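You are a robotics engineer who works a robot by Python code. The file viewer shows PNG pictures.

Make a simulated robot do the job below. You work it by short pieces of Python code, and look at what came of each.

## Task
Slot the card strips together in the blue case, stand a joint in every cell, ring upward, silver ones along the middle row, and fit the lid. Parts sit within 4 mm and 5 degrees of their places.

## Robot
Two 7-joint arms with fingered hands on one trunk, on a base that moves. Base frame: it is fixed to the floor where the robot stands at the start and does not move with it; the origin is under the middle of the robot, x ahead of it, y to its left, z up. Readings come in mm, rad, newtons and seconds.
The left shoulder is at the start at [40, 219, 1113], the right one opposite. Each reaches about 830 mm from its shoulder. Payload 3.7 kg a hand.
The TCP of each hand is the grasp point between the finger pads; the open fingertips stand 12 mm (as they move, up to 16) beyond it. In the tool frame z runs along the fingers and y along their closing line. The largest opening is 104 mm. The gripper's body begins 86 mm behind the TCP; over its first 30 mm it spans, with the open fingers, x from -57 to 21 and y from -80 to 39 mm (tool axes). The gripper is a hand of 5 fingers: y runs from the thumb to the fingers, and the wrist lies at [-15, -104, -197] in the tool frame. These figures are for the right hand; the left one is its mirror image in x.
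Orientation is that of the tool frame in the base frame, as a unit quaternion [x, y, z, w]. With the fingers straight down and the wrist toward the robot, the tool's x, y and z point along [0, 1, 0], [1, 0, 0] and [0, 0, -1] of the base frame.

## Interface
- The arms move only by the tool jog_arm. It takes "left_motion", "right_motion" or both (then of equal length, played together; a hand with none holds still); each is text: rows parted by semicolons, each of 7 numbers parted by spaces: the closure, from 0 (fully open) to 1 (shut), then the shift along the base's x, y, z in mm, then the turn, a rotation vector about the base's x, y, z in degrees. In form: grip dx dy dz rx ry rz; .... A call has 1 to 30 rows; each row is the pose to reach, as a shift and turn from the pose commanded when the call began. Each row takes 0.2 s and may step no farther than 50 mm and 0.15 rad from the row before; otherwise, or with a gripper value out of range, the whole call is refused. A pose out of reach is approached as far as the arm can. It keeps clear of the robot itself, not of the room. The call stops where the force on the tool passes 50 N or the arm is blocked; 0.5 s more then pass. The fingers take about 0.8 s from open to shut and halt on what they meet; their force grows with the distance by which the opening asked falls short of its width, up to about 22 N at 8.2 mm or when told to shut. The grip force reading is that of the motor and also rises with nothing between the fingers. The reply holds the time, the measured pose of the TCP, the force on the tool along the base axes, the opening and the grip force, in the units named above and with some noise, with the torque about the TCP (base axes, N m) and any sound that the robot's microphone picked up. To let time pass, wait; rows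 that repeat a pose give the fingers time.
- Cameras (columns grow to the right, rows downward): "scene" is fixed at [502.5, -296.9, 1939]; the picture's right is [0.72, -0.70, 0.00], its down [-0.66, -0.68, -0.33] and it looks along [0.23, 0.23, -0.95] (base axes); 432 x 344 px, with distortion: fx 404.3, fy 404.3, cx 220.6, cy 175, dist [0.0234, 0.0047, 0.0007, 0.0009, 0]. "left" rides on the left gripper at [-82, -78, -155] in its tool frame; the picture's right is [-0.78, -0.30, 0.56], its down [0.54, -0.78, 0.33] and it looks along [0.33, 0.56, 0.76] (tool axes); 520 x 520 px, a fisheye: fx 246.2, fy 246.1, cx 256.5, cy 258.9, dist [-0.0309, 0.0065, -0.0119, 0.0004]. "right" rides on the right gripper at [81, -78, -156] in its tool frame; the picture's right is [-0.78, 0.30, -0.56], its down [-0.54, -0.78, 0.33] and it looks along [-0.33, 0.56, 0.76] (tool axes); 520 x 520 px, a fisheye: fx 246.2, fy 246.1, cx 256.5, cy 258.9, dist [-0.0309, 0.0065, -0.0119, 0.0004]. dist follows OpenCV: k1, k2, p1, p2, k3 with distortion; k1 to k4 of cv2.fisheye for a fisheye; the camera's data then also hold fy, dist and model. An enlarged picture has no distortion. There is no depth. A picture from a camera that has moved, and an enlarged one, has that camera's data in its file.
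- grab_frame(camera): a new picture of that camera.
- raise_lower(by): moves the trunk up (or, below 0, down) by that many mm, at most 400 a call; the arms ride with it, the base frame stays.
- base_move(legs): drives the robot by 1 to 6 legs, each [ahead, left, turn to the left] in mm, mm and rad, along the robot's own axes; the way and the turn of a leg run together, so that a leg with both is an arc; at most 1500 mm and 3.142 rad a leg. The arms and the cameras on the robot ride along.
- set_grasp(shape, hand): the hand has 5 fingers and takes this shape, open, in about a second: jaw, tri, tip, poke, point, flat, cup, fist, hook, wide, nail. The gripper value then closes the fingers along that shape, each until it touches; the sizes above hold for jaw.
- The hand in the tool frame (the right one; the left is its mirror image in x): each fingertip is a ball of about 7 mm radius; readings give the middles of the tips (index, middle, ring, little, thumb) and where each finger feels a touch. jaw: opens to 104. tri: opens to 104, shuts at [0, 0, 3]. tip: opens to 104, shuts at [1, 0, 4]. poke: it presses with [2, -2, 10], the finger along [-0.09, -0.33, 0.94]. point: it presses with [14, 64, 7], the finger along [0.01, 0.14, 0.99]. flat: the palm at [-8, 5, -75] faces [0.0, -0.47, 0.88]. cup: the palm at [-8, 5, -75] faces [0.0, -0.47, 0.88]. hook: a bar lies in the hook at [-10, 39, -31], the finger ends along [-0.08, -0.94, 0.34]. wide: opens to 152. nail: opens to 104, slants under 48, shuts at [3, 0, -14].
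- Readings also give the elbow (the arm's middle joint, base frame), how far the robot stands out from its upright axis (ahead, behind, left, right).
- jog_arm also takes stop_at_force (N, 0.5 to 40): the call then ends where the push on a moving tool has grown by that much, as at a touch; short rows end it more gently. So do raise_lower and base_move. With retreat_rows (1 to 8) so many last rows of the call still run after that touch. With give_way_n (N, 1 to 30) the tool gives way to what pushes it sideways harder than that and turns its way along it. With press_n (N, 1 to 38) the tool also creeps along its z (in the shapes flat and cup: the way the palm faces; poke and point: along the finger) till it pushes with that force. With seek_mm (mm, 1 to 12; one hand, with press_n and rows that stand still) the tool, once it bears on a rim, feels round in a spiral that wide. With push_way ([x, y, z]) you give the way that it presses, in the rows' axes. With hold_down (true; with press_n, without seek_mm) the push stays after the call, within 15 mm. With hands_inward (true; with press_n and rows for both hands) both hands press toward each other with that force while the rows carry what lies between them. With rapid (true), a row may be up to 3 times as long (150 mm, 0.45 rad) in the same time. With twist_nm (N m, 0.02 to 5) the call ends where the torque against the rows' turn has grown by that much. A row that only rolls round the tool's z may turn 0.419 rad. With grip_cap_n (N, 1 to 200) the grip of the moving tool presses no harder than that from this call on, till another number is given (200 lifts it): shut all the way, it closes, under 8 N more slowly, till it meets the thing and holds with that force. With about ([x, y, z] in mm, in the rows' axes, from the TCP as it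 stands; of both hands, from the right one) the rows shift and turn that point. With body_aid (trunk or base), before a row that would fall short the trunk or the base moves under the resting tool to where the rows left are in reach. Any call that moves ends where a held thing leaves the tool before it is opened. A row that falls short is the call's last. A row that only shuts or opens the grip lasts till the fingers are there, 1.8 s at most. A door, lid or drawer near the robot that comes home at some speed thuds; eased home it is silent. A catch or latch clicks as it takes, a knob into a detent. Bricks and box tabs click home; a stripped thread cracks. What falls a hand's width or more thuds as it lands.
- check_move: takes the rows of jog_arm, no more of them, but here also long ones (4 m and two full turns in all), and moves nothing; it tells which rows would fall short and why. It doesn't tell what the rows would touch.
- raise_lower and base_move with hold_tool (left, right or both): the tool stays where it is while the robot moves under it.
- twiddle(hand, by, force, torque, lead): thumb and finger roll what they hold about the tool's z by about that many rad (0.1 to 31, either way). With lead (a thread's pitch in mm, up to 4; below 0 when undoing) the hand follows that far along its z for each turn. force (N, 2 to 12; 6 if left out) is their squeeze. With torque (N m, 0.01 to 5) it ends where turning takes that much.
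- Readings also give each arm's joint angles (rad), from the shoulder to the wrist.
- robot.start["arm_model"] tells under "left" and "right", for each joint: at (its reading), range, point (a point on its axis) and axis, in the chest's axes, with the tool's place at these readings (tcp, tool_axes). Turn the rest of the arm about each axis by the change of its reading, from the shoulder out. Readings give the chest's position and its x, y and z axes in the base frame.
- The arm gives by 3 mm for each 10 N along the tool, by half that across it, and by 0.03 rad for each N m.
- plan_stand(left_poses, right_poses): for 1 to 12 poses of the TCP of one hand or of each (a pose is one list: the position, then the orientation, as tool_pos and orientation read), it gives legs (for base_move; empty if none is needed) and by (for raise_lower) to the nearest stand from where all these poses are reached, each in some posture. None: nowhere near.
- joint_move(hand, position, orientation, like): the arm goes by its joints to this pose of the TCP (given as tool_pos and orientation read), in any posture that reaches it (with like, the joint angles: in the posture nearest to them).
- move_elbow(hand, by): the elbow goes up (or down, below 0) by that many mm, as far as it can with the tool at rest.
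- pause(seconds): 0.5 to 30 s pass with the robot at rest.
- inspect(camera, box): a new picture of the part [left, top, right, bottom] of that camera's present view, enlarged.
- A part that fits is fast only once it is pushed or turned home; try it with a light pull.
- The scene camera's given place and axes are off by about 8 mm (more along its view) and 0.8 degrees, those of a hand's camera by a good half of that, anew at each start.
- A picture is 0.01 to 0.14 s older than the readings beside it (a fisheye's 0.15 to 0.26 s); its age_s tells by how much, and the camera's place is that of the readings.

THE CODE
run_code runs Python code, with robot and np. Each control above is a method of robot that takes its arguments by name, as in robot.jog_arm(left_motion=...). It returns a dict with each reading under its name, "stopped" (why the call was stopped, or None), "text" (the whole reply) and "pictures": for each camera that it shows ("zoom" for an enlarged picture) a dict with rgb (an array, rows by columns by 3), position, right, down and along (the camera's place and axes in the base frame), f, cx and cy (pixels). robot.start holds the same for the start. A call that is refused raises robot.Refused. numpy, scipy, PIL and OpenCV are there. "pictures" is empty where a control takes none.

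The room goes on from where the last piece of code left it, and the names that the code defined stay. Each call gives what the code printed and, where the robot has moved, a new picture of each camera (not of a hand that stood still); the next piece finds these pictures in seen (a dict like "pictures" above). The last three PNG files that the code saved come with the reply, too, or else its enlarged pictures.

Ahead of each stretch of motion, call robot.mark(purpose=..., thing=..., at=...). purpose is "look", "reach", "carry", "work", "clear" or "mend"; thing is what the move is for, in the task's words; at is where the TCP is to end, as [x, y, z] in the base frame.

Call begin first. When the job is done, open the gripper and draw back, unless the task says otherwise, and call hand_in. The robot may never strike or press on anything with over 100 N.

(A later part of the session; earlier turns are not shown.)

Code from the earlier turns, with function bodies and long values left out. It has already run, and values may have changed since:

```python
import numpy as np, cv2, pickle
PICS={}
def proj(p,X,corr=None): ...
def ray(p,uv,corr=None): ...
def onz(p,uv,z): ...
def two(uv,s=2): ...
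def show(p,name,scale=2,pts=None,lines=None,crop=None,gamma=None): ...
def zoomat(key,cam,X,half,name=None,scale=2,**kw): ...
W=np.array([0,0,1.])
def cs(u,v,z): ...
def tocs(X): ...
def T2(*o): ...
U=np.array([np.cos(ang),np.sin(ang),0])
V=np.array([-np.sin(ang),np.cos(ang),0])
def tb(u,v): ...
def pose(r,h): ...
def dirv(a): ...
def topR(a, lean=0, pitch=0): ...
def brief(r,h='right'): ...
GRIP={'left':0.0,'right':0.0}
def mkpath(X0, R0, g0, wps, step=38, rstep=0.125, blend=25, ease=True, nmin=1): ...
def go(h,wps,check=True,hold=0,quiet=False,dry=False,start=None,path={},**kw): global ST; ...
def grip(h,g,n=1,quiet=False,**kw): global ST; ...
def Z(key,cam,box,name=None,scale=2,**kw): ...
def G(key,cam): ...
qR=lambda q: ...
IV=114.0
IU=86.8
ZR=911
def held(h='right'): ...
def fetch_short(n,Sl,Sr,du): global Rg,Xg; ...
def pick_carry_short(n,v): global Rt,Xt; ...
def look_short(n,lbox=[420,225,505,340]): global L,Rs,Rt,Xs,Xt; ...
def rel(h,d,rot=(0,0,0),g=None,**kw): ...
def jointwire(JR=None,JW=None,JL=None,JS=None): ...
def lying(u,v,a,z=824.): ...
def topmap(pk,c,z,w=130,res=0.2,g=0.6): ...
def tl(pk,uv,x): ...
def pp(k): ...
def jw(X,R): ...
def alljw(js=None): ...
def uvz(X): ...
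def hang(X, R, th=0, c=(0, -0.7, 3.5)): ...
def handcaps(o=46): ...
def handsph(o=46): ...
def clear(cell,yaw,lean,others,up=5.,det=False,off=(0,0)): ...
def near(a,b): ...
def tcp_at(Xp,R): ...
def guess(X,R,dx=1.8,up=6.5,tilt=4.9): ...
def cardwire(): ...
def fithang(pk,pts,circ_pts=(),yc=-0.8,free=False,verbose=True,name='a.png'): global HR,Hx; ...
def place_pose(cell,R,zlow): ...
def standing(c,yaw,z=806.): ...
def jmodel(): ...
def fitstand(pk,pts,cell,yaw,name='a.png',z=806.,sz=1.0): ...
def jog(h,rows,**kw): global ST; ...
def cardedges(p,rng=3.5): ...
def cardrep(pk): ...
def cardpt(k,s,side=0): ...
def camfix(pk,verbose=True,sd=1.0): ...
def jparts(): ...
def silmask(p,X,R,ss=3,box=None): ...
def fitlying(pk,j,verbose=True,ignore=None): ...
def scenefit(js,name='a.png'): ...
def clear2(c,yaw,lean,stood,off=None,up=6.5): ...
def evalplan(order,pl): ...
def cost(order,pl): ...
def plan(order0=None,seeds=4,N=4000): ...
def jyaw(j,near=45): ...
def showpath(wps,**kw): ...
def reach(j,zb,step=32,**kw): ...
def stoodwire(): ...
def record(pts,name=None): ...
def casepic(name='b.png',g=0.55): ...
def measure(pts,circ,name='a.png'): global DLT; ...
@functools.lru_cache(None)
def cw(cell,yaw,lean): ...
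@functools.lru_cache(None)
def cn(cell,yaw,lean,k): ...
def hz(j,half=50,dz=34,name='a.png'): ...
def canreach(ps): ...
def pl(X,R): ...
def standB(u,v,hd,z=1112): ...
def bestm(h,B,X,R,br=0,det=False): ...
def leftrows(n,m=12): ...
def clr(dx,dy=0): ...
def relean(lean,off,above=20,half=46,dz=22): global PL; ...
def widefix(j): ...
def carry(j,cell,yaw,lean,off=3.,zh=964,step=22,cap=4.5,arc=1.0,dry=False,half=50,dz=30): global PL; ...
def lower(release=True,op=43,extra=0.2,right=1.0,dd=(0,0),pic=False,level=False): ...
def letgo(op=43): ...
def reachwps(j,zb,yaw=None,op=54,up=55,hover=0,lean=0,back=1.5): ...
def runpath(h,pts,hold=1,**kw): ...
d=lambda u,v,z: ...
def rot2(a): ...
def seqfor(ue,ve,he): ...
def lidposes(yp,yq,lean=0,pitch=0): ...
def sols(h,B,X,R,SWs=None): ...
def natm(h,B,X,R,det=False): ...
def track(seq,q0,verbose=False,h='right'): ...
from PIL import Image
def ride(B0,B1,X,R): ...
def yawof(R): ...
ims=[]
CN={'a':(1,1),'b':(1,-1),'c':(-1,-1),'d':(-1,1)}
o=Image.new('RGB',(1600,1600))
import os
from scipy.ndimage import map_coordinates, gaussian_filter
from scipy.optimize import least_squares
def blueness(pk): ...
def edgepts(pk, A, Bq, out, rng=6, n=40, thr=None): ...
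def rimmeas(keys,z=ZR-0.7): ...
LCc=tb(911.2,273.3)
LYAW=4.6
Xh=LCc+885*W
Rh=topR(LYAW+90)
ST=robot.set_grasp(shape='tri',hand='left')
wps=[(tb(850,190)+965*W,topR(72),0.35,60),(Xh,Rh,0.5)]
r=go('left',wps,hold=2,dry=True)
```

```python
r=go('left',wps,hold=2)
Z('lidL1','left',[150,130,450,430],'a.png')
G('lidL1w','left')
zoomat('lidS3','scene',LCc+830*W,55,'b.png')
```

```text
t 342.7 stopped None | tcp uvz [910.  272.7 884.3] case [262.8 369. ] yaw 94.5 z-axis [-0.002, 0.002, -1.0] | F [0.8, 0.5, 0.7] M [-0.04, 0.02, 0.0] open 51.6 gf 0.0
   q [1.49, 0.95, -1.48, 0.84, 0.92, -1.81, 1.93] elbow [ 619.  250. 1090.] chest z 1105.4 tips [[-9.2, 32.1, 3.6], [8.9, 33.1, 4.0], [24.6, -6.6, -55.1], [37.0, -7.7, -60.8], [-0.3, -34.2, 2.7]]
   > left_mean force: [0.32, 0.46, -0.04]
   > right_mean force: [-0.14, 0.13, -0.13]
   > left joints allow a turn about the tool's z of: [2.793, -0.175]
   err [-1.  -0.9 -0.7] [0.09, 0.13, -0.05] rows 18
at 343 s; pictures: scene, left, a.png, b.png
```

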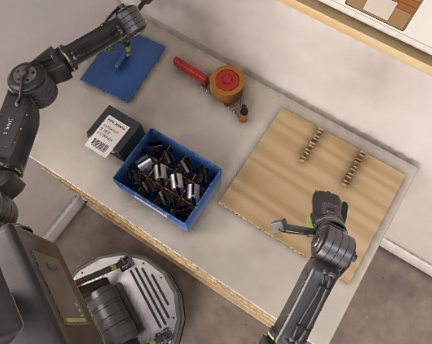

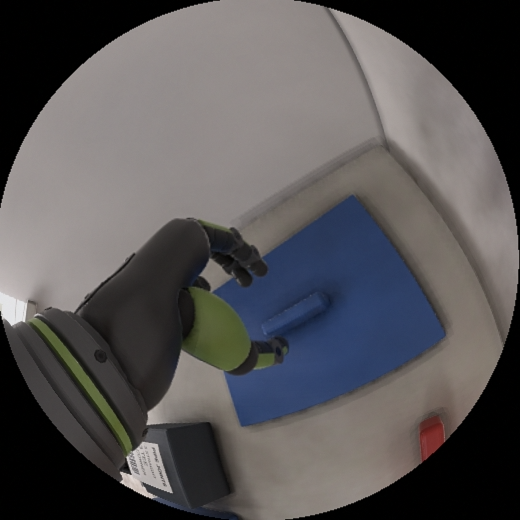

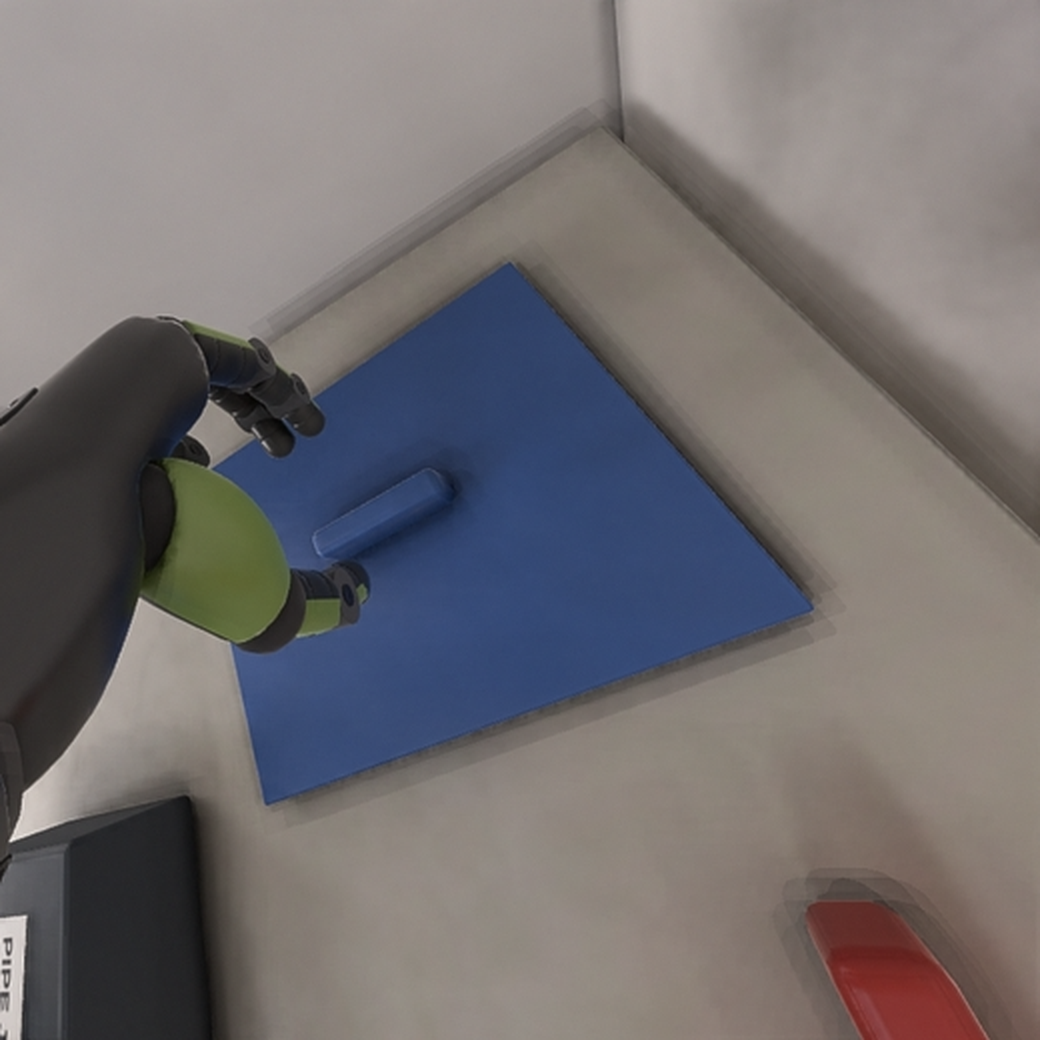

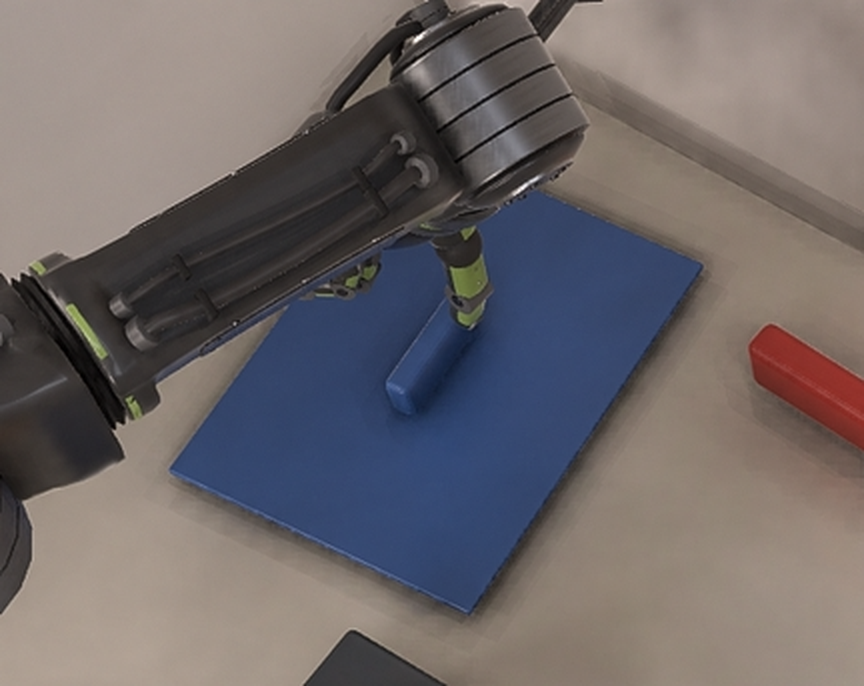

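```python
cor={'fl':(('lidL1',(511,263)),('lidS2',(403,96))),'fr':(('lidL1',(813,606)),('lidS2',(719,237))),'nr':(('lidL1',(267,803)),('lidS3',(472,611)))}
for k,o in cor.items():
    X,e=T2(*o); print(k,uvz(X).round(1),np.round(e,1),' on 811.5:',uvz(onz(o[0][0],two(o[0][1]),811.5)).round(1),uvz(onz(o[1][0],two(o[1][1]),811.5)).round(1))
zoomat('hdlL','left',LCc+826*W,42,'a.png',gamma=0.7)
def lidmeas(keys,C,yaw,z,hl=118,hw=90.5,verbose=True):
    a_=dirv(yaw); b_=dirv(yaw+90); out={}
    for nm,(p,q,o) in {'+l':(hl*a_-(hw-4)*b_,hl*a_+(hw-4)*b_,a_),'-l':(-hl*a_-(hw-4)*b_,-hl*a_+(hw-4)*b_,-a_),'+w':(-(hl-4)*a_+hw*b_,(hl-4)*a_+hw*b_,b_),'-w':(-(hl-4)*a_-hw*b_,(hl-4)*a_-hw*b_,-b_)}.items():
        for pk in keys:
            e=edgepts(pk,C*[1,1,0]+z*W+p,C*[1,1,0]+z*W+q,o,rng=7,n=80)
            if len(e)>5:
                P=np.array([onz(pk,x,z)-C for x in e]); ax=0 if nm[1]=='l' else 1; P=np.c_[P@a_,P@b_]
                ok=np.abs(P[:,ax]-np.median(P[:,ax]))<1.5; P=P[ok]
                if len(P)<4: continue
                c=np.polyfit(P[:,1-ax],P[:,ax],1)
                print(nm,pk,len(P),'at %.0f: %.2f'%(P[:,1-ax].mean(),P[:,ax].mean()),'yaw off %.2f'%(np.degrees(c[0])*(1 if ax else -1)),'sd %.2f'%np.std(P[:,ax]-np.polyval(c,P[:,1-ax])))
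lidmeas(['lidL1','lidS2','lidS3'],LCc,LYAW,811.5)
```

```text
fl [1022.2  374.8  807.9] [0. 0.]  on 811.5: [1021.8  372.3  811.5] [1020.3  372.3  811.5]
fr [1036.3  194.3  809.1] [0.3 0.3]  on 811.5: [1036.1  194.3  811.5] [1034.8  193.2  811.5]
nr [802.5 174.8 810.3] [0.6 0.6]  on 811.5: [803.1 175.4 811.5] [802.3 173.6 811.5]
+l lidL1 80 at 0: 118.52 yaw off 0.01 sd 0.07
+l lidS2 80 at 0: 117.42 yaw off 0.11 sd 0.06
+l lidS3 47 at -36: 117.46 yaw off 0.16 sd 0.11
-l lidL1 33 at -51: -117.49 yaw off 0.26 sd 0.16
-l lidS2 80 at 0: -119.71 yaw off 0.13 sd 0.18
-l lidS3 80 at 0: -119.79 yaw off 0.11 sd 0.11
+w lidL1 60 at 18: 91.78 yaw off 0.04 sd 0.21
+w lidS2 80 at 0: 91.61 yaw off 0.04 sd 0.03
+w lidS3 38 at -59: 91.65 yaw off -0.06 sd 0.28
-w lidL1 80 at -0: -89.82 yaw off -0.03 sd 0.06
-w lidS2 80 at 0: -91.00 yaw off 0.00 sd 0.10
-w lidS3 80 at 0: -90.94 yaw off 0.04 sd 0.09
at 343 s; pictures: a.png
```

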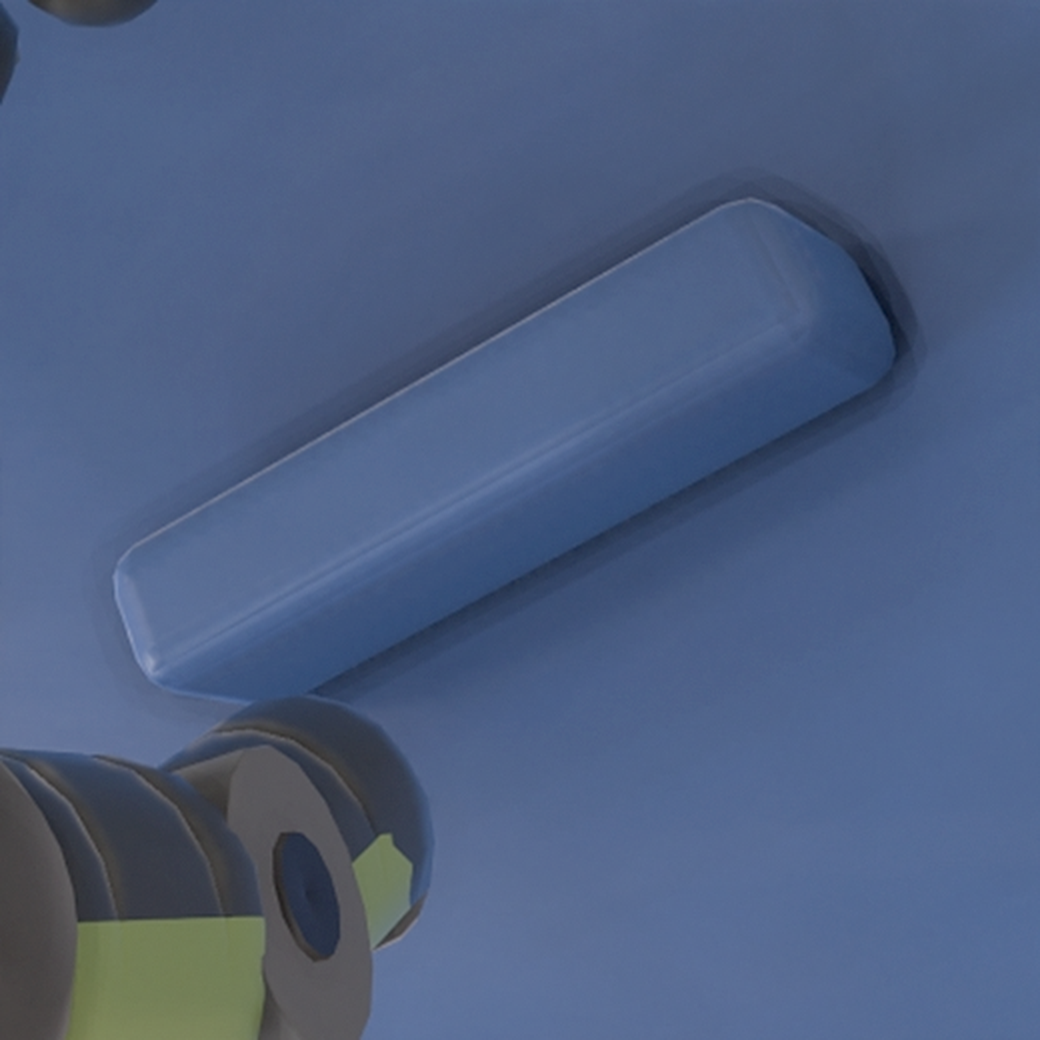

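```python
LC2=LCc+0.5*dirv(LYAW)+1.0*dirv(LYAW+90)
a_=dirv(LYAW); b_=dirv(LYAW+90)
def lc(X): d=X-LC2; return np.round([d@a_,d@b_,X[2]],1)
print('foot near side',lc(onz('hdlL',two((600,537)),811.5)),lc(onz('hdlL',two((850,398)),811.5)),'foot end',lc(onz('hdlL',two((875,292)),811.5)))
for z in (829.5,831.5,833.5,835.5):
    print(z,'far top edge',lc(onz('hdlL',two((450,364)),z)),'near top edge',lc(onz('hdlL',two((500,478)),z)),'end-',lc(onz('hdlL',two((128,630)),z)),'end+',lc(onz('hdlL',two((785,262)),z)))
X,R=pose(ST,'left'); print('tcp',lc(X))
# where does the camera see the finger tips?
for nm,t,uv in [('index',[-9.2,32.1,3.6],(308,419)),('middle',[8.9,33.1,4.0],(277,440))]:
    P=X+R@np.array(t); print(nm,proj('lidL1',P)*2+0.5,uv)
```

```text
foot near side [  2.1  -6.4 811.5] [ 28.1  -6.1 811.5] foot end [ 34.4   0.9 811.5]
829.5 far top edge [  2.1   7.6 829.5] near top edge [  2.1  -3.4 829.5] end- [-36.6   1.  829.5] end+ [ 32.4   0.8 829.5]
831.5 far top edge [  2.8   6.8 831.5] near top edge [  2.8  -4.1 831.5] end- [-35.6   0.3 831.5] end+ [ 32.9   0.  831.5]
833.5 far top edge [  3.5   6.  833.5] near top edge [  3.5  -4.8 833.5] end- [-34.5  -0.4 833.5] end+ [ 33.3  -0.7 833.5]
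835.5 far top edge [  4.2   5.2 835.5] near top edge [  4.2  -5.4 835.5] end- [-33.4  -1.1 835.5] end+ [ 33.7  -1.4 835.5]
tcp [ -1.7  -1.5 884.3]
index [[310.4 423.5]] (308, 419)
middle [[278.  443.6]] (277, 440)
at 343 s; pictures: none, as the robot has not moved
```

```python
Xg=LC2+826*W
robot.mark(purpose='reach',thing='lid',at=[float(v) for v in Xg])
r=go('left',[(Xg,topR(LYAW+90),0.66)],hold=1,path=dict(step=18),stop_at_force=None) if False else go('left',[(Xg,topR(LYAW+90),0.66)],hold=2,path=dict(step=18))
print(lc(pose(ST,'left')[0]))
f=np.array(ST['left_wrist_force'])
if ST['stopped'] is None and np.linalg.norm(f)<3:
    r=grip('left',1.0,n=2,grip_cap_n=20)
Z('lidL2','left',[150,130,450,430],'a.png')
zoomat('hdlL2','left',LC2+822*W,60,'b.png',gamma=0.7)
```

```text
t 344.2 stopped None | tcp uvz [913.4 275.2 825.5] case [266.2 371.4] yaw 94.5 z-axis [-0.002, 0.002, -1.0] | F [-0.1, 0.3, -0.4] M [0.03, -0.04, 0.01] open 35.6 gf 0.0
   q [1.36, 0.91, -1.47, 0.76, 0.93, -1.69, 1.96] elbow [ 622.  239. 1067.] chest z 1105.4 tips [[-9.0, 24.3, 3.7], [9.2, 25.2, 3.8], [25.3, -7.2, -56.0], [36.7, -7.9, -62.6], [-0.7, -25.7, 3.4]]
   > left_mean force: [0.06, 0.25, 0.17]
   > right_mean force: [-0.29, -0.2, 0.38]
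   > left joints allow a turn about the tool's z of: [2.618, -0.175]
   err [ 1.5  1.2 -0.5] [0.09, 0.13, -0.05] rows 7
[  1.8   0.7 825.5]
t 346.3 stopped None | tcp uvz [913.5 275.2 825.5] case [266.4 371.5] yaw 94.5 z-axis [-0.002, 0.002, -1.0] | F [-0.2, 0.2, -0.9] M [-0.04, 0.0, 0.01] open 8.0 gf 20.1
   q [1.36, 0.91, -1.47, 0.76, 0.93, -1.69, 1.96] elbow [ 622.  239. 1067.] chest z 1105.4 tips [[-7.9, 11.0, 4.1], [8.8, 10.3, 3.8], [25.8, -7.0, -61.7], [36.4, -7.5, -66.8], [-0.6, -11.9, 2.9]]
   > left_mean force: [0.0, 0.06, 0.15]
   > left_touch: [[-8.2, 7.1, 3.9], [8.4, 6.3, 4.2], -, -, [-0.2, -7.2, 3.7]]
   > right_mean force: [0.0, 0.16, 0.18]
   > left joints allow a turn about the tool's z of: [2.618, -0.175]
at 346 s; pictures: scene, left, a.png, b.png
```

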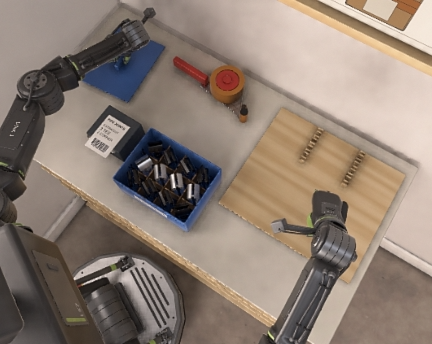

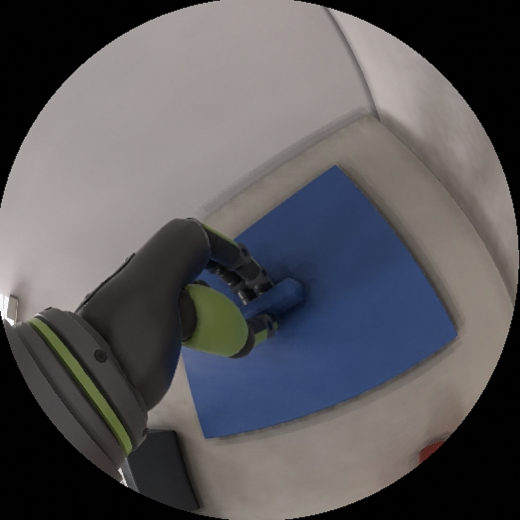

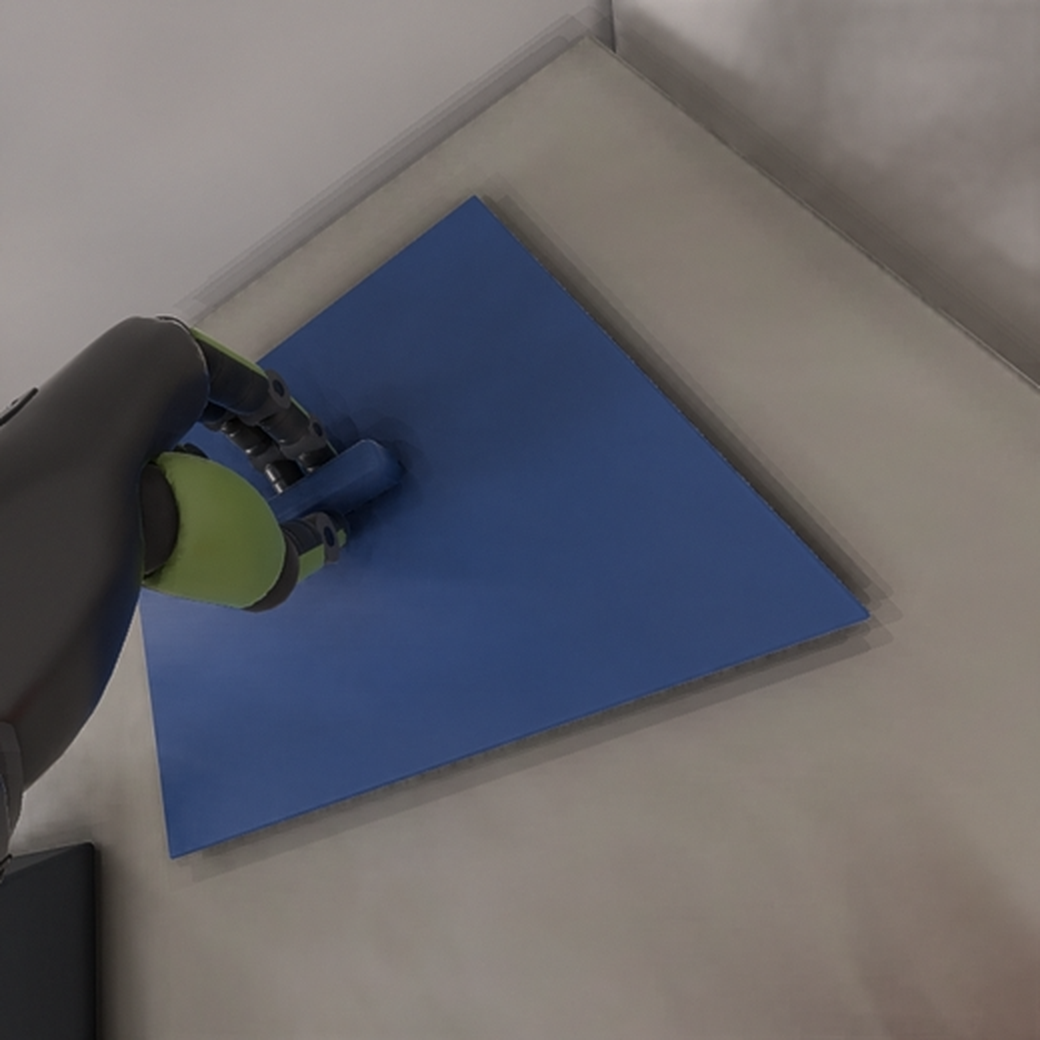

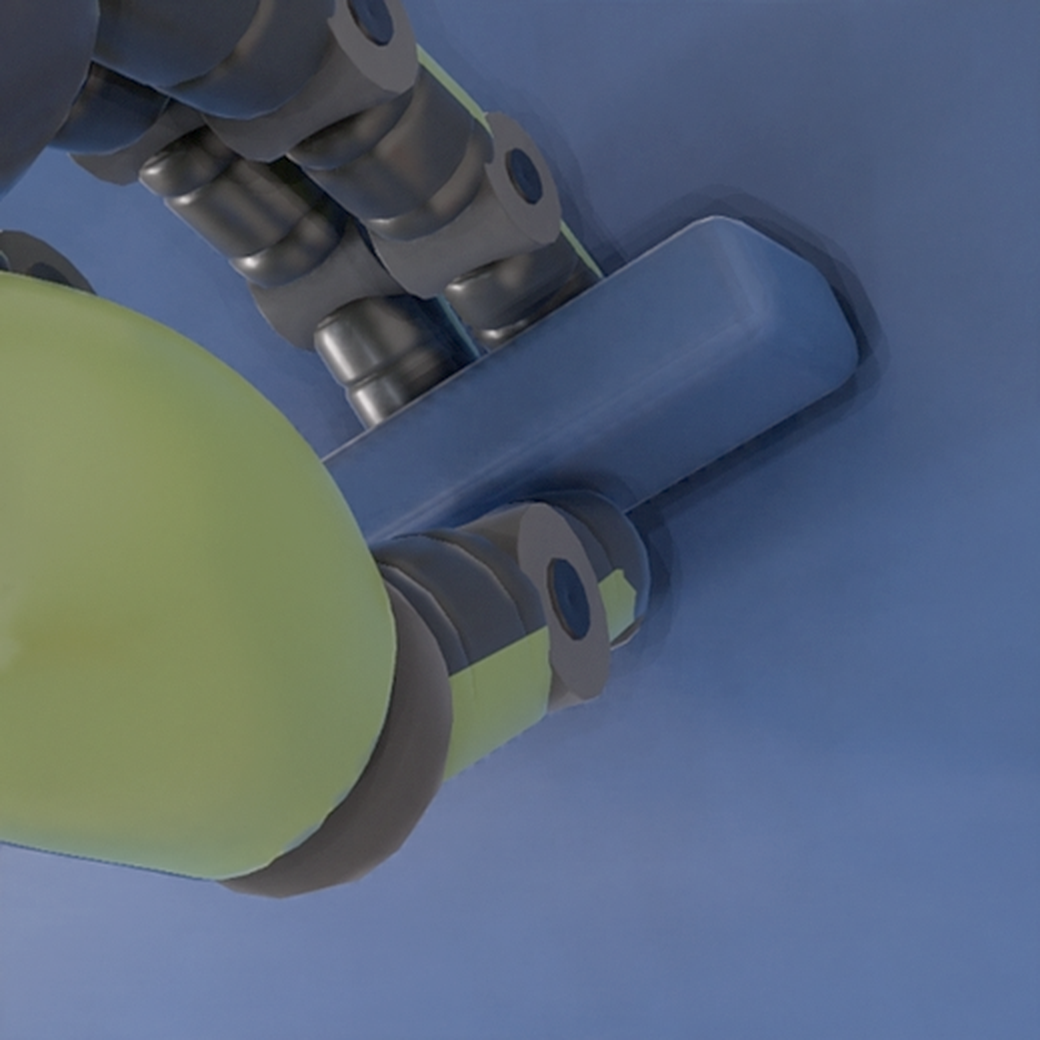

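```python
lidmeas(['lidL2'],LC2,LYAW,811.5)
HL,HW=118.0,90.8
def lidedges(C,R):
    a,b=R[:,0],R[:,1]
    return {'+l':(C+HL*a-(HW-4)*b,C+HL*a+(HW-4)*b,a),'-l':(C-HL*a-(HW-4)*b,C-HL*a+(HW-4)*b,-a),'+w':(C-(HL-4)*a+HW*b,C+(HL-4)*a+HW*b,b),'-w':(C-(HL-4)*a-HW*b,C+(HL-4)*a-HW*b,-b)}
from scipy.spatial.transform import Rotation as Rot
def lidfit(keys,C0_,R0_,rng=7,skip=(),verbose=True,fixz=False):
    C_l,R_l=C0_.copy(),R0_.copy()
    for it in range(2):
        obs=[]
        for nm,(A_,B_,o) in lidedges(C_l,R_l).items():
            for pk in keys:
                if (pk,nm) in skip: continue
                for e in edgepts(pk,A_,B_,o,rng=rng if it==0 else 4,n=50):
                    c,d=ray(pk,e); obs.append((nm,pk,np.array(c),np.array(d).ravel()))
        def f(p):
            Rr=Rot.from_rotvec(p[3:]/100).as_matrix()@R_l; E=lidedges(C_l+p[:3],Rr); r=[]
            for nm,pk,c,d in obs:
                A_,B_,o=E[nm]; n=np.cross(B_-A_,d); n/=np.linalg.norm(n); r.append((A_-c)@n)
            return np.r_[r,p*0.003]
        s=least_squares(f,np.zeros(6),loss='cauchy',f_scale=0.25); C_l=C_l+s.x[:3]; R_l=Rot.from_rotvec(s.x[3:]/100).as_matrix()@R_l
    r=f(s.x)[:-6] if False else s.fun[:-6]
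    if verbose:
        for key in sorted(set((o[0],o[1]) for o in obs)):
            m=np.array([(o[0],o[1])==key for o in obs]); print('  ',key,m.sum(),'med %.2f mad %.2f'%(np.median(r[m]),np.median(np.abs(r[m]))))
        print('lid uvz',uvz(C_l).round(2),'case',tocs(C_l)[:2].round(2),'long yaw %.2f'%np.degrees(np.arctan2(R_l[:,0]@V,R_l[:,0]@U)),'normal tilt deg (u,v)',np.degrees([R_l[:,2]@U,R_l[:,2]@V]).round(2).tolist())
    return C_l,R_l
np.set_printoptions(precision=2,suppress=True)
Cl,Rl_=lidfit(['lidL1'],LC2+811.5*W,np.c_[a_,b_,W])
Cl,Rl_=lidfit(['lidL2'],LC2+811.5*W,np.c_[a_,b_,W])
X,R=pose(ST,'left'); LHx=R.T@(Cl-X); LHR=R.T@Rl_; LHx0,LHR0=LHx.copy(),LHR.copy(); print(LHx,LHR)
```

```text
+l lidL2 80 at 0: 118.99 yaw off 0.29 sd 0.05
-l lidL2 40 at -44: -115.68 yaw off 0.32 sd 0.12
+w lidL2 45 at 50: 90.60 yaw off 0.24 sd 0.14
-w lidL2 80 at -0: -90.07 yaw off 0.21 sd 0.06
   ('+l', 'lidL1') 50 med -0.00 mad 0.04
   ('+w', 'lidL1') 37 med 0.01 mad 0.03
   ('-l', 'lidL1') 20 med -0.01 mad 0.04
   ('-w', 'lidL1') 50 med -0.00 mad 0.03
lid uvz [911.7 274.3 812. ] case [264.56 370.55] long yaw 4.59 normal tilt deg (u,v) [-0.02, -0.06]
   ('+l', 'lidL2') 50 med 0.00 mad 0.03
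   ('+w', 'lidL2') 27 med -0.01 mad 0.02
   ('-l', 'lidL2') 26 med 0.00 mad 0.04
   ('-w', 'lidL2') 50 med 0.01 mad 0.02
lid uvz [912.8 275.1 810.8] case [265.63 371.35] long yaw 4.83 normal tilt deg (u,v) [0.06, -0.0]
[ 0.71 -0.12 14.7 ] [[-1.  0.  0.]
 [ 0.  1.  0.]
 [-0.  0. -1.]]
at 346 s; pictures: none, as the robot has not moved
```

```python
def lidtool(C,yaw):
    Rl=np.c_[dirv(yaw),dirv(yaw+90),W]; R=Rl@LHR.T; return C-R@LHx,R
CC=cs(2.0,0.7,0)
Xe,Re=lidtool(CC+937*W,-90)
Xa,Ra=pose(ST,'left')
wps=[(tb(908,268)+900*W,topR(93),1.0,35),(tb(820,150)+968*W,topR(62),1.0,70),(tb(668,-66)+968*W,topR(7),1.0,22),(Xe,Re,1.0)]
pts=mkpath(Xa,Ra,1.0,wps,step=30,rstep=0.1)
for p in pts:
    Xp,Rp=p[0],p[1]; Cp=Xp+Rp@LHx; Rq=Rp@LHR; co=np.array([uvz(Cp+s*HL*Rq[:,0]+t*HW*Rq[:,1]) for s in(1,-1) for t in (1,-1)])
    print(uvz(Xp).round(),round(yawof(Rp)),'lid u',co[:,0].min().round(),co[:,0].max().round(),'v',co[:,1].min().round(),co[:,1].max().round(),'bottom',(co[:,2].min()-11).round())
go('left',wps,hold=3,path=dict(step=30,rstep=0.1),dry=True)
```

```text
[912. 274. 841.] 94 lid u 787.0 1036.0 v 174.0 373.0 bottom 815.0
[910. 271. 869.] 94 lid u 786.0 1033.0 v 172.0 369.0 bottom 843.0
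[905. 264. 893.] 92 lid u 783.0 1025.0 v 168.0 358.0 bottom 867.0
[894. 249. 910.] 88 lid u 772.0 1014.0 v 154.0 343.0 bottom 884.0
[878. 228. 923.] 83 lid u 750.0 1006.0 v 124.0 333.0 bottom 897.0
[863. 208. 935.] 77 lid u 728.0 997.0 v 94.0 322.0 bottom 909.0
[848. 187. 946.] 72 lid u 707.0 987.0 v 64.0 310.0 bottom 920.0
[832. 166. 955.] 66 lid u 687.0 976.0 v 36.0 297.0 bottom 929.0
[817. 145. 962.] 61 lid u 669.0 964.0 v 9.0 282.0 bottom 936.0
[802. 124. 966.] 55 lid u 653.0 950.0 v -17.0 266.0 bottom 940.0
[787. 103. 968.] 50 lid u 638.0 935.0 v -42.0 249.0 bottom 942.0
[772.  82. 968.] 45 lid u 624.0 919.0 v -66.0 230.0 bottom 942.0
[757.  60. 968.] 39 lid u 611.0 902.0 v -88.0 210.0 bottom 942.0
[742.  39. 968.] 34 lid u 600.0 883.0 v -109.0 188.0 bottom 942.0
[727.  18. 968.] 28 lid u 590.0 863.0 v -129.0 165.0 bottom 942.0
[712.  -4. 968.] 23 lid u 582.0 841.0 v -147.0 141.0 bottom 942.0
[697. -25. 968.] 17 lid u 574.0 819.0 v -164.0 116.0 bottom 942.0
[682. -46. 968.] 12 lid u 568.0 795.0 v -180.0 89.0 bottom 942.0
[667. -68. 966.] 7 lid u 563.0 771.0 v -195.0 61.0 bottom 940.0
[653. -90. 955.] 1 lid u 559.0 747.0 v -209.0 32.0 bottom 930.0
[649. -96. 952.] 0 lid u 558.0 740.0 v -214.0 22.0 bottom 926.0
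CHECK 24 every row is in reach
at 346 s; pictures: scene
```

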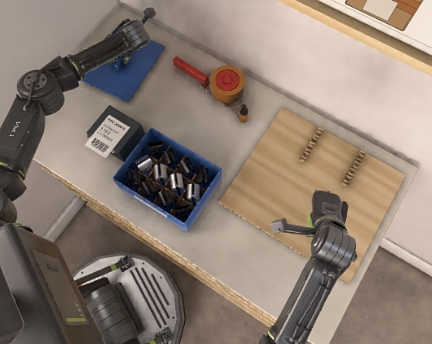

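```python
robot.mark(purpose='carry',thing='lid',at=[float(v) for v in Xe-26*W])
r=go('left',wps,hold=3,path=dict(step=30,rstep=0.1))
Z('lidL3','left',[150,130,450,430],'a.png')
zoomat('lidS4','scene',cs(0,0,900),66,'b.png',gamma=0.7)
X,R=pose(ST,'left'); Cl,Rl_=lidfit(['lidL3'],X+R@LHx,R@LHR)
print(R.T@(Cl-X))
```

```text
t 351.9 stopped None | tcp uvz [649.04 -96.71 952.4 ] case [ 1.88 -0.45] yaw 0.1 z-axis [-0.003, -0.002, -1.0] | F [-0.2, -0.4, -2.2] M [0.0, -0.02, 0.0] open 7.2 gf 19.8
   q [1.77, 0.78, -1.61, 2.28, 1.13, -1.78, 1.9] elbow [ 633.  198. 1152.] chest z 1106.9 tips [[-9.2, 11.0, 4.5], [7.5, 11.0, 3.9], [24.4, -4.3, -66.1], [36.8, -6.4, -70.0], [-0.2, -13.0, 3.1]]
   > left_mean force: [0.15, -0.03, -2.22]
   > left_touch: [[-9.8, 5.7, 3.8], [8.0, 6.3, 3.8], -, -, [-0.3, -7.5, 3.1]]
   > right_mean force: [-0.13, -0.07, 0.02]
   > left joints allow a turn about the tool's z of: [4.538, -1.745]
   err [-0.1  -0.47  0.7 ] [-0.24, 0.25, 0.38] rows 24
   ('+l', 'lidL3') 49 med 0.00 mad 0.03
   ('+w', 'lidL3') 1 med 0.00 mad 0.00
   ('-w', 'lidL3') 45 med -0.01 mad 0.08
lid uvz [650.  -95.9 942.2] case [2.86 0.4 ] long yaw -92.29 normal tilt deg (u,v) [2.93, -0.88]
[ 0.87  1.02 10.17]
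at 352 s; pictures: scene, left, a.png, b.png
```

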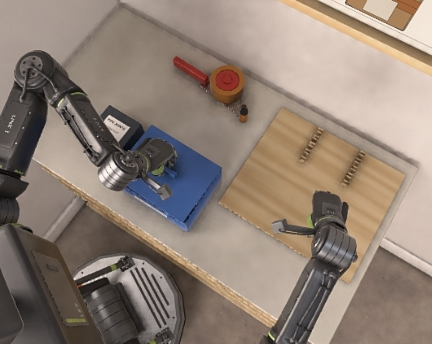

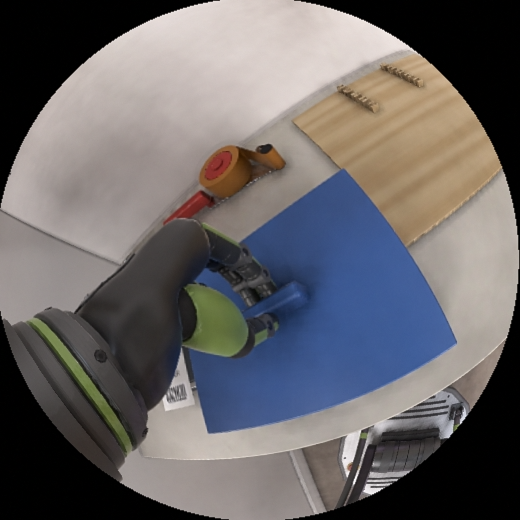

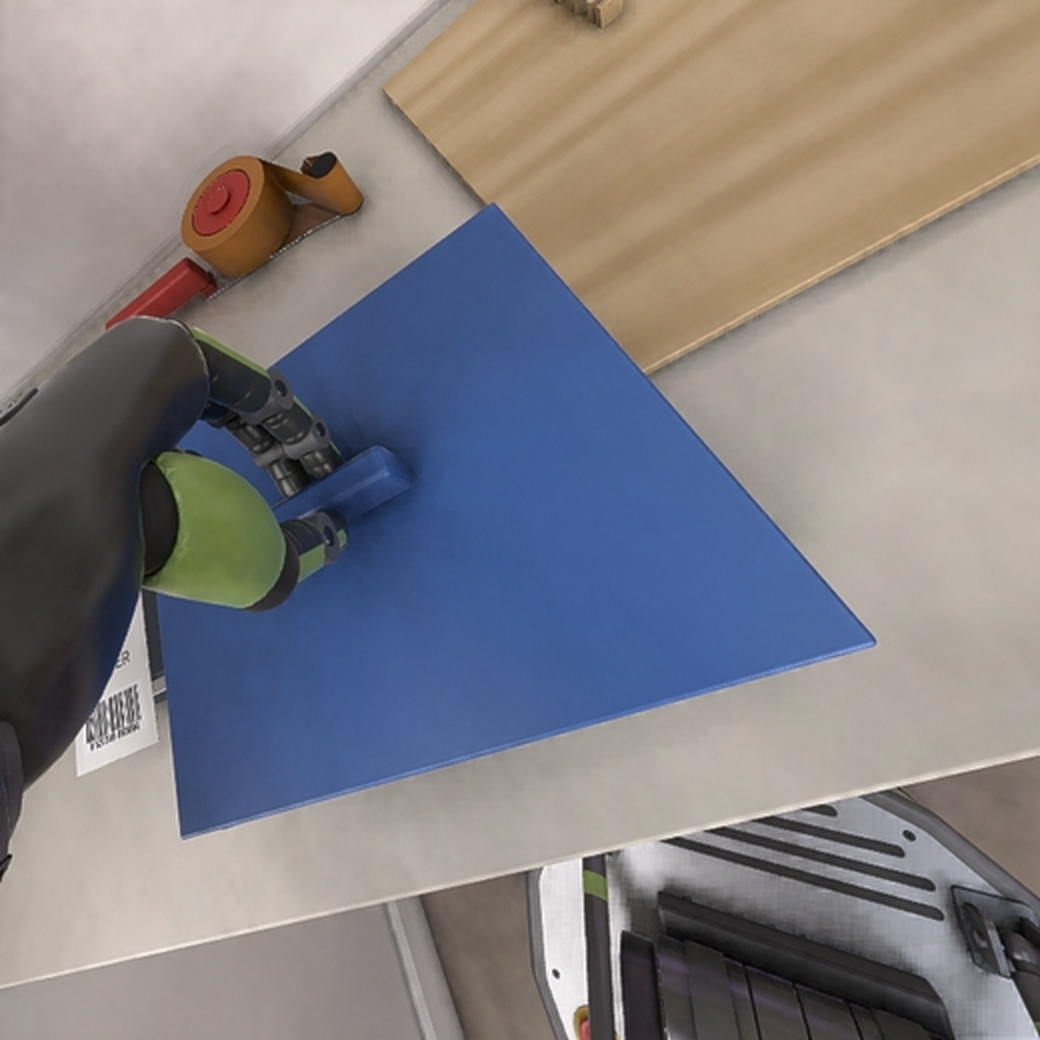

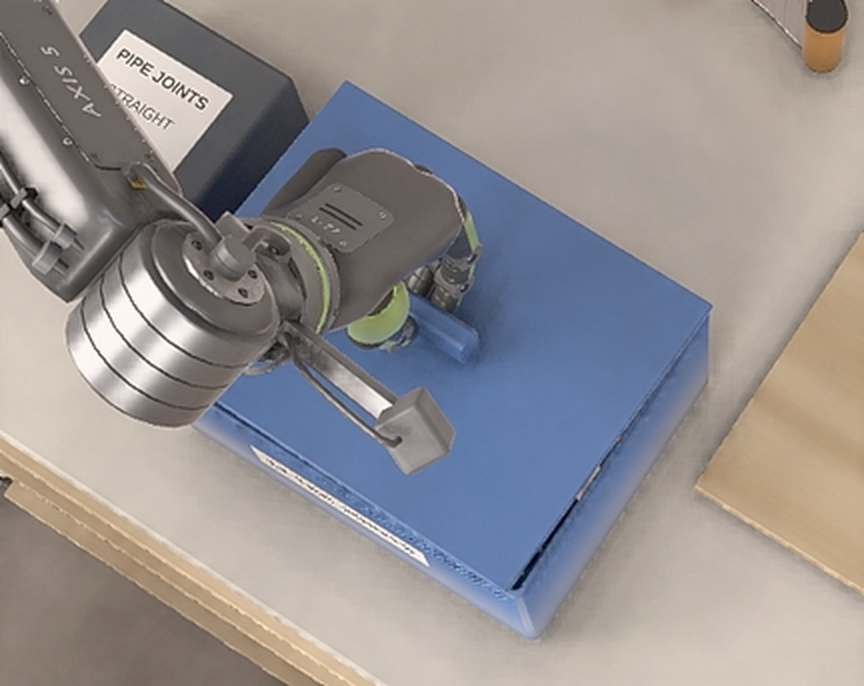

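```python
obs=[('lidL3',(494,203),[HL,HW,0]),('lidL3',(875,642),[HL,-HW,0]),('lidL3',(182,837),[-HL,-HW,0])]
def cornerfit(obs,C_,R_):
    def f(p):
        Rr=Rot.from_rotvec(p[3:]/100).as_matrix()@R_
        return np.r_[np.concatenate([(proj(pk,C_+p[:3]+Rr@np.array(q)).ravel()-np.array(two(uv))) for pk,uv,q in obs]),p*0.003]
    s=least_squares(f,np.zeros(6)); return C_+s.x[:3],Rot.from_rotvec(s.x[3:]/100).as_matrix()@R_
C1,R1_=cornerfit(obs,X+R@LHx,R@LHR)
Cl,Rl_=lidfit(['lidL3'],C1,R1_,rng=4)
print('in hand',R.T@(Cl-X),np.degrees(Rot.from_matrix((R.T@Rl_)@LHR0.T).as_rotvec()))
def lidwire(C_,R_):
    c=[C_+s*HL*R_[:,0]+t*HW*R_[:,1] for s,t in((1,1),(1,-1),(-1,-1),(-1,1),(1,1))]; return [c]
zoomat('rimR','right',cs(0,-60,915),45,'a.png',gamma=0.7,lines=lidwire(Cl,Rl_))
show('lidS4','b.png',lines=lidwire(Cl,Rl_),gamma=0.7)
for uv in [(346,80),(713,305),(510,589)]:
    print(tocs(onz('lidS4',two(uv),Cl[2])))
print([tocs(c).round(1).tolist() for c in lidwire(Cl,Rl_)[0]])
```

```text
('+l', 'lidL3') 50 med -0.00 mad 0.03
   ('+w', 'lidL3') 29 med 0.00 mad 0.04
   ('-l', 'lidL3') 19 med -0.01 mad 0.15
   ('-w', 'lidL3') 50 med -0.01 mad 0.07
lid uvz [648.4 -97.2 930.4] case [ 1.2  -0.93] long yaw -91.93 normal tilt deg (u,v) [1.49, 1.86]
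in hand [-0.42 -0.61 21.99] [ 1.15 -1.72  2.33]
[ 92.12 113.02 930.42]
[  87.59 -119.89  930.42]
[ -90.39 -114.23  930.42]
[[88.0, -121.9, 932.1], [-93.5, -115.7, 936.6], [-85.5, 120.1, 928.7], [95.9, 113.8, 924.2], [88.0, -121.9, 932.1]]
at 352 s; pictures: a.png, b.png
```

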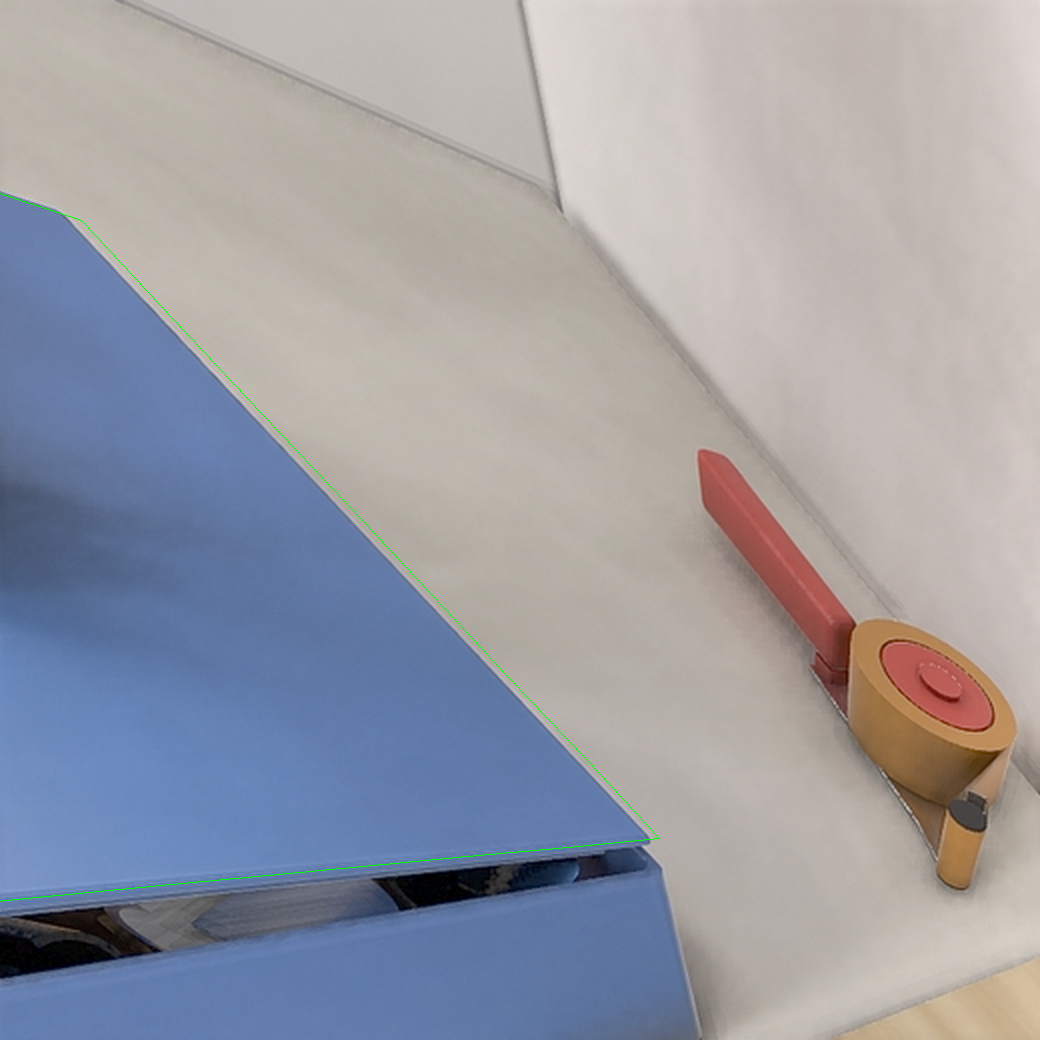

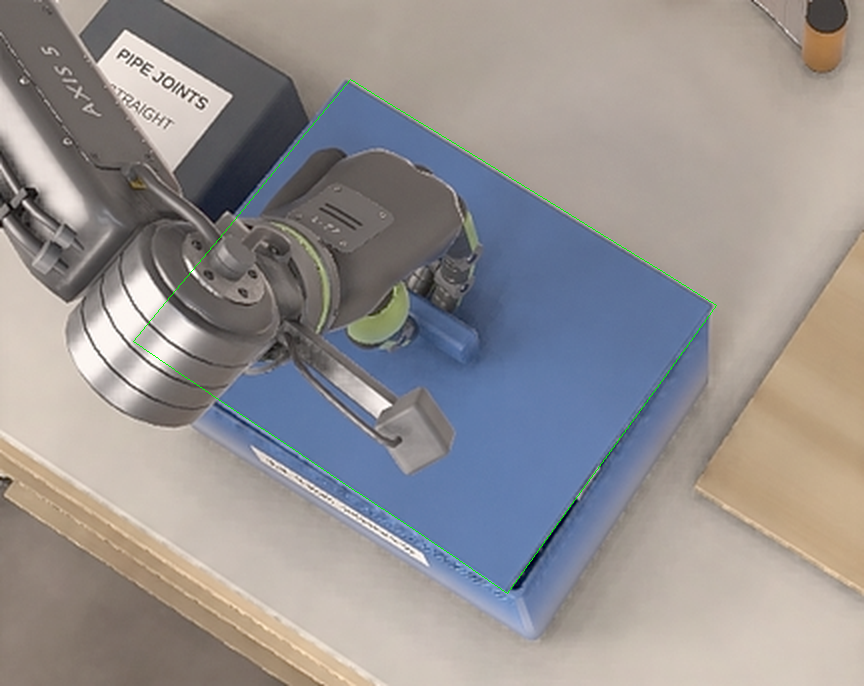

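```python
Z('lidL4','left',[150,130,450,430])
Cl,Rl_=lidfit(['lidL4'],Cl,Rl_,rng=4)
print('in hand',R.T@(Cl-X))
# case rim, scene camera: left outer edge where the table is behind it
for rngu in [(62,84),(-84,-55)]:
    e=edgepts('caseS',cs(rngu[0],118,910.3),cs(rngu[1],118,910.3),V,n=20)
    P=np.array([tocs(onz('caseS',x,910.3))[:2] for x in e]); print('case left edge',rngu,len(P),np.median(P[:,1]),P[:,1].std())
def scenelid(pk,C_,R_):
    # far edge and left edge of the lid in the scene camera, on the lid's fitted plane
    out=[]
    for nm in ('+w','-l'):
        A_,B_,o=lidedges(C_,R_)[nm]
        if nm=='-l': A_=B_+(A_-B_)*0.14
        e=edgepts(pk,A_,B_,o,rng=6,n=40); P=[]
        for x in e:
            c,d=ray(pk,x); d=np.array(d).ravel(); t=((C_-c)@R_[:,2])/(d@R_[:,2]); P.append(R_.T@(c+t*d-C_))
        P=np.array(P); ax=1 if nm=='+w' else 0; c=np.polyfit(P[:,1-ax],P[:,ax],1)
        print(nm,len(P),'at',np.median(P[:,ax]).round(2),'slope deg %.2f'%np.degrees(c[0]),'sd %.2f'%np.std(P[:,ax]-np.polyval(c,P[:,1-ax]))); out.append(np.median(P[:,ax]))
    Cs=C_+(out[0]-HW)*R_[:,1]+(out[1]+HL)*R_[:,0]; print('lid centre by scene',tocs(Cs).round(2)); return Cs
Cs=scenelid('lidS4',Cl,Rl_)
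print(robot.grab_frame(camera='scene')['text'])
Z('gapR','right',[0,130,110,240],'a.png',gamma=0.6)
zoomat('hdlL4','left',X,60,'b.png',gamma=0.7)
```

```text
('+l', 'lidL4') 50 med 0.00 mad 0.03
   ('+w', 'lidL4') 29 med 0.01 mad 0.04
   ('-l', 'lidL4') 19 med -0.03 mad 0.16
   ('-w', 'lidL4') 50 med -0.01 mad 0.08
lid uvz [648.4 -97.2 930.4] case [ 1.2  -0.93] long yaw -91.93 normal tilt deg (u,v) [1.49, 1.87]
in hand [-0.42 -0.61 21.99]
case left edge (62, 84) 20 119.47311676831997 0.3925598278827249
case left edge (-84, -55) 20 119.27315329821445 0.0456506474161967
+w 40 at 89.46 slope deg 0.19 sd 0.05
-l 40 at -120.58 slope deg 0.57 sd 0.03
lid centre by scene [ -0.05   1.69 930.36]
taken
at 352 s; pictures: a.png, b.png
```

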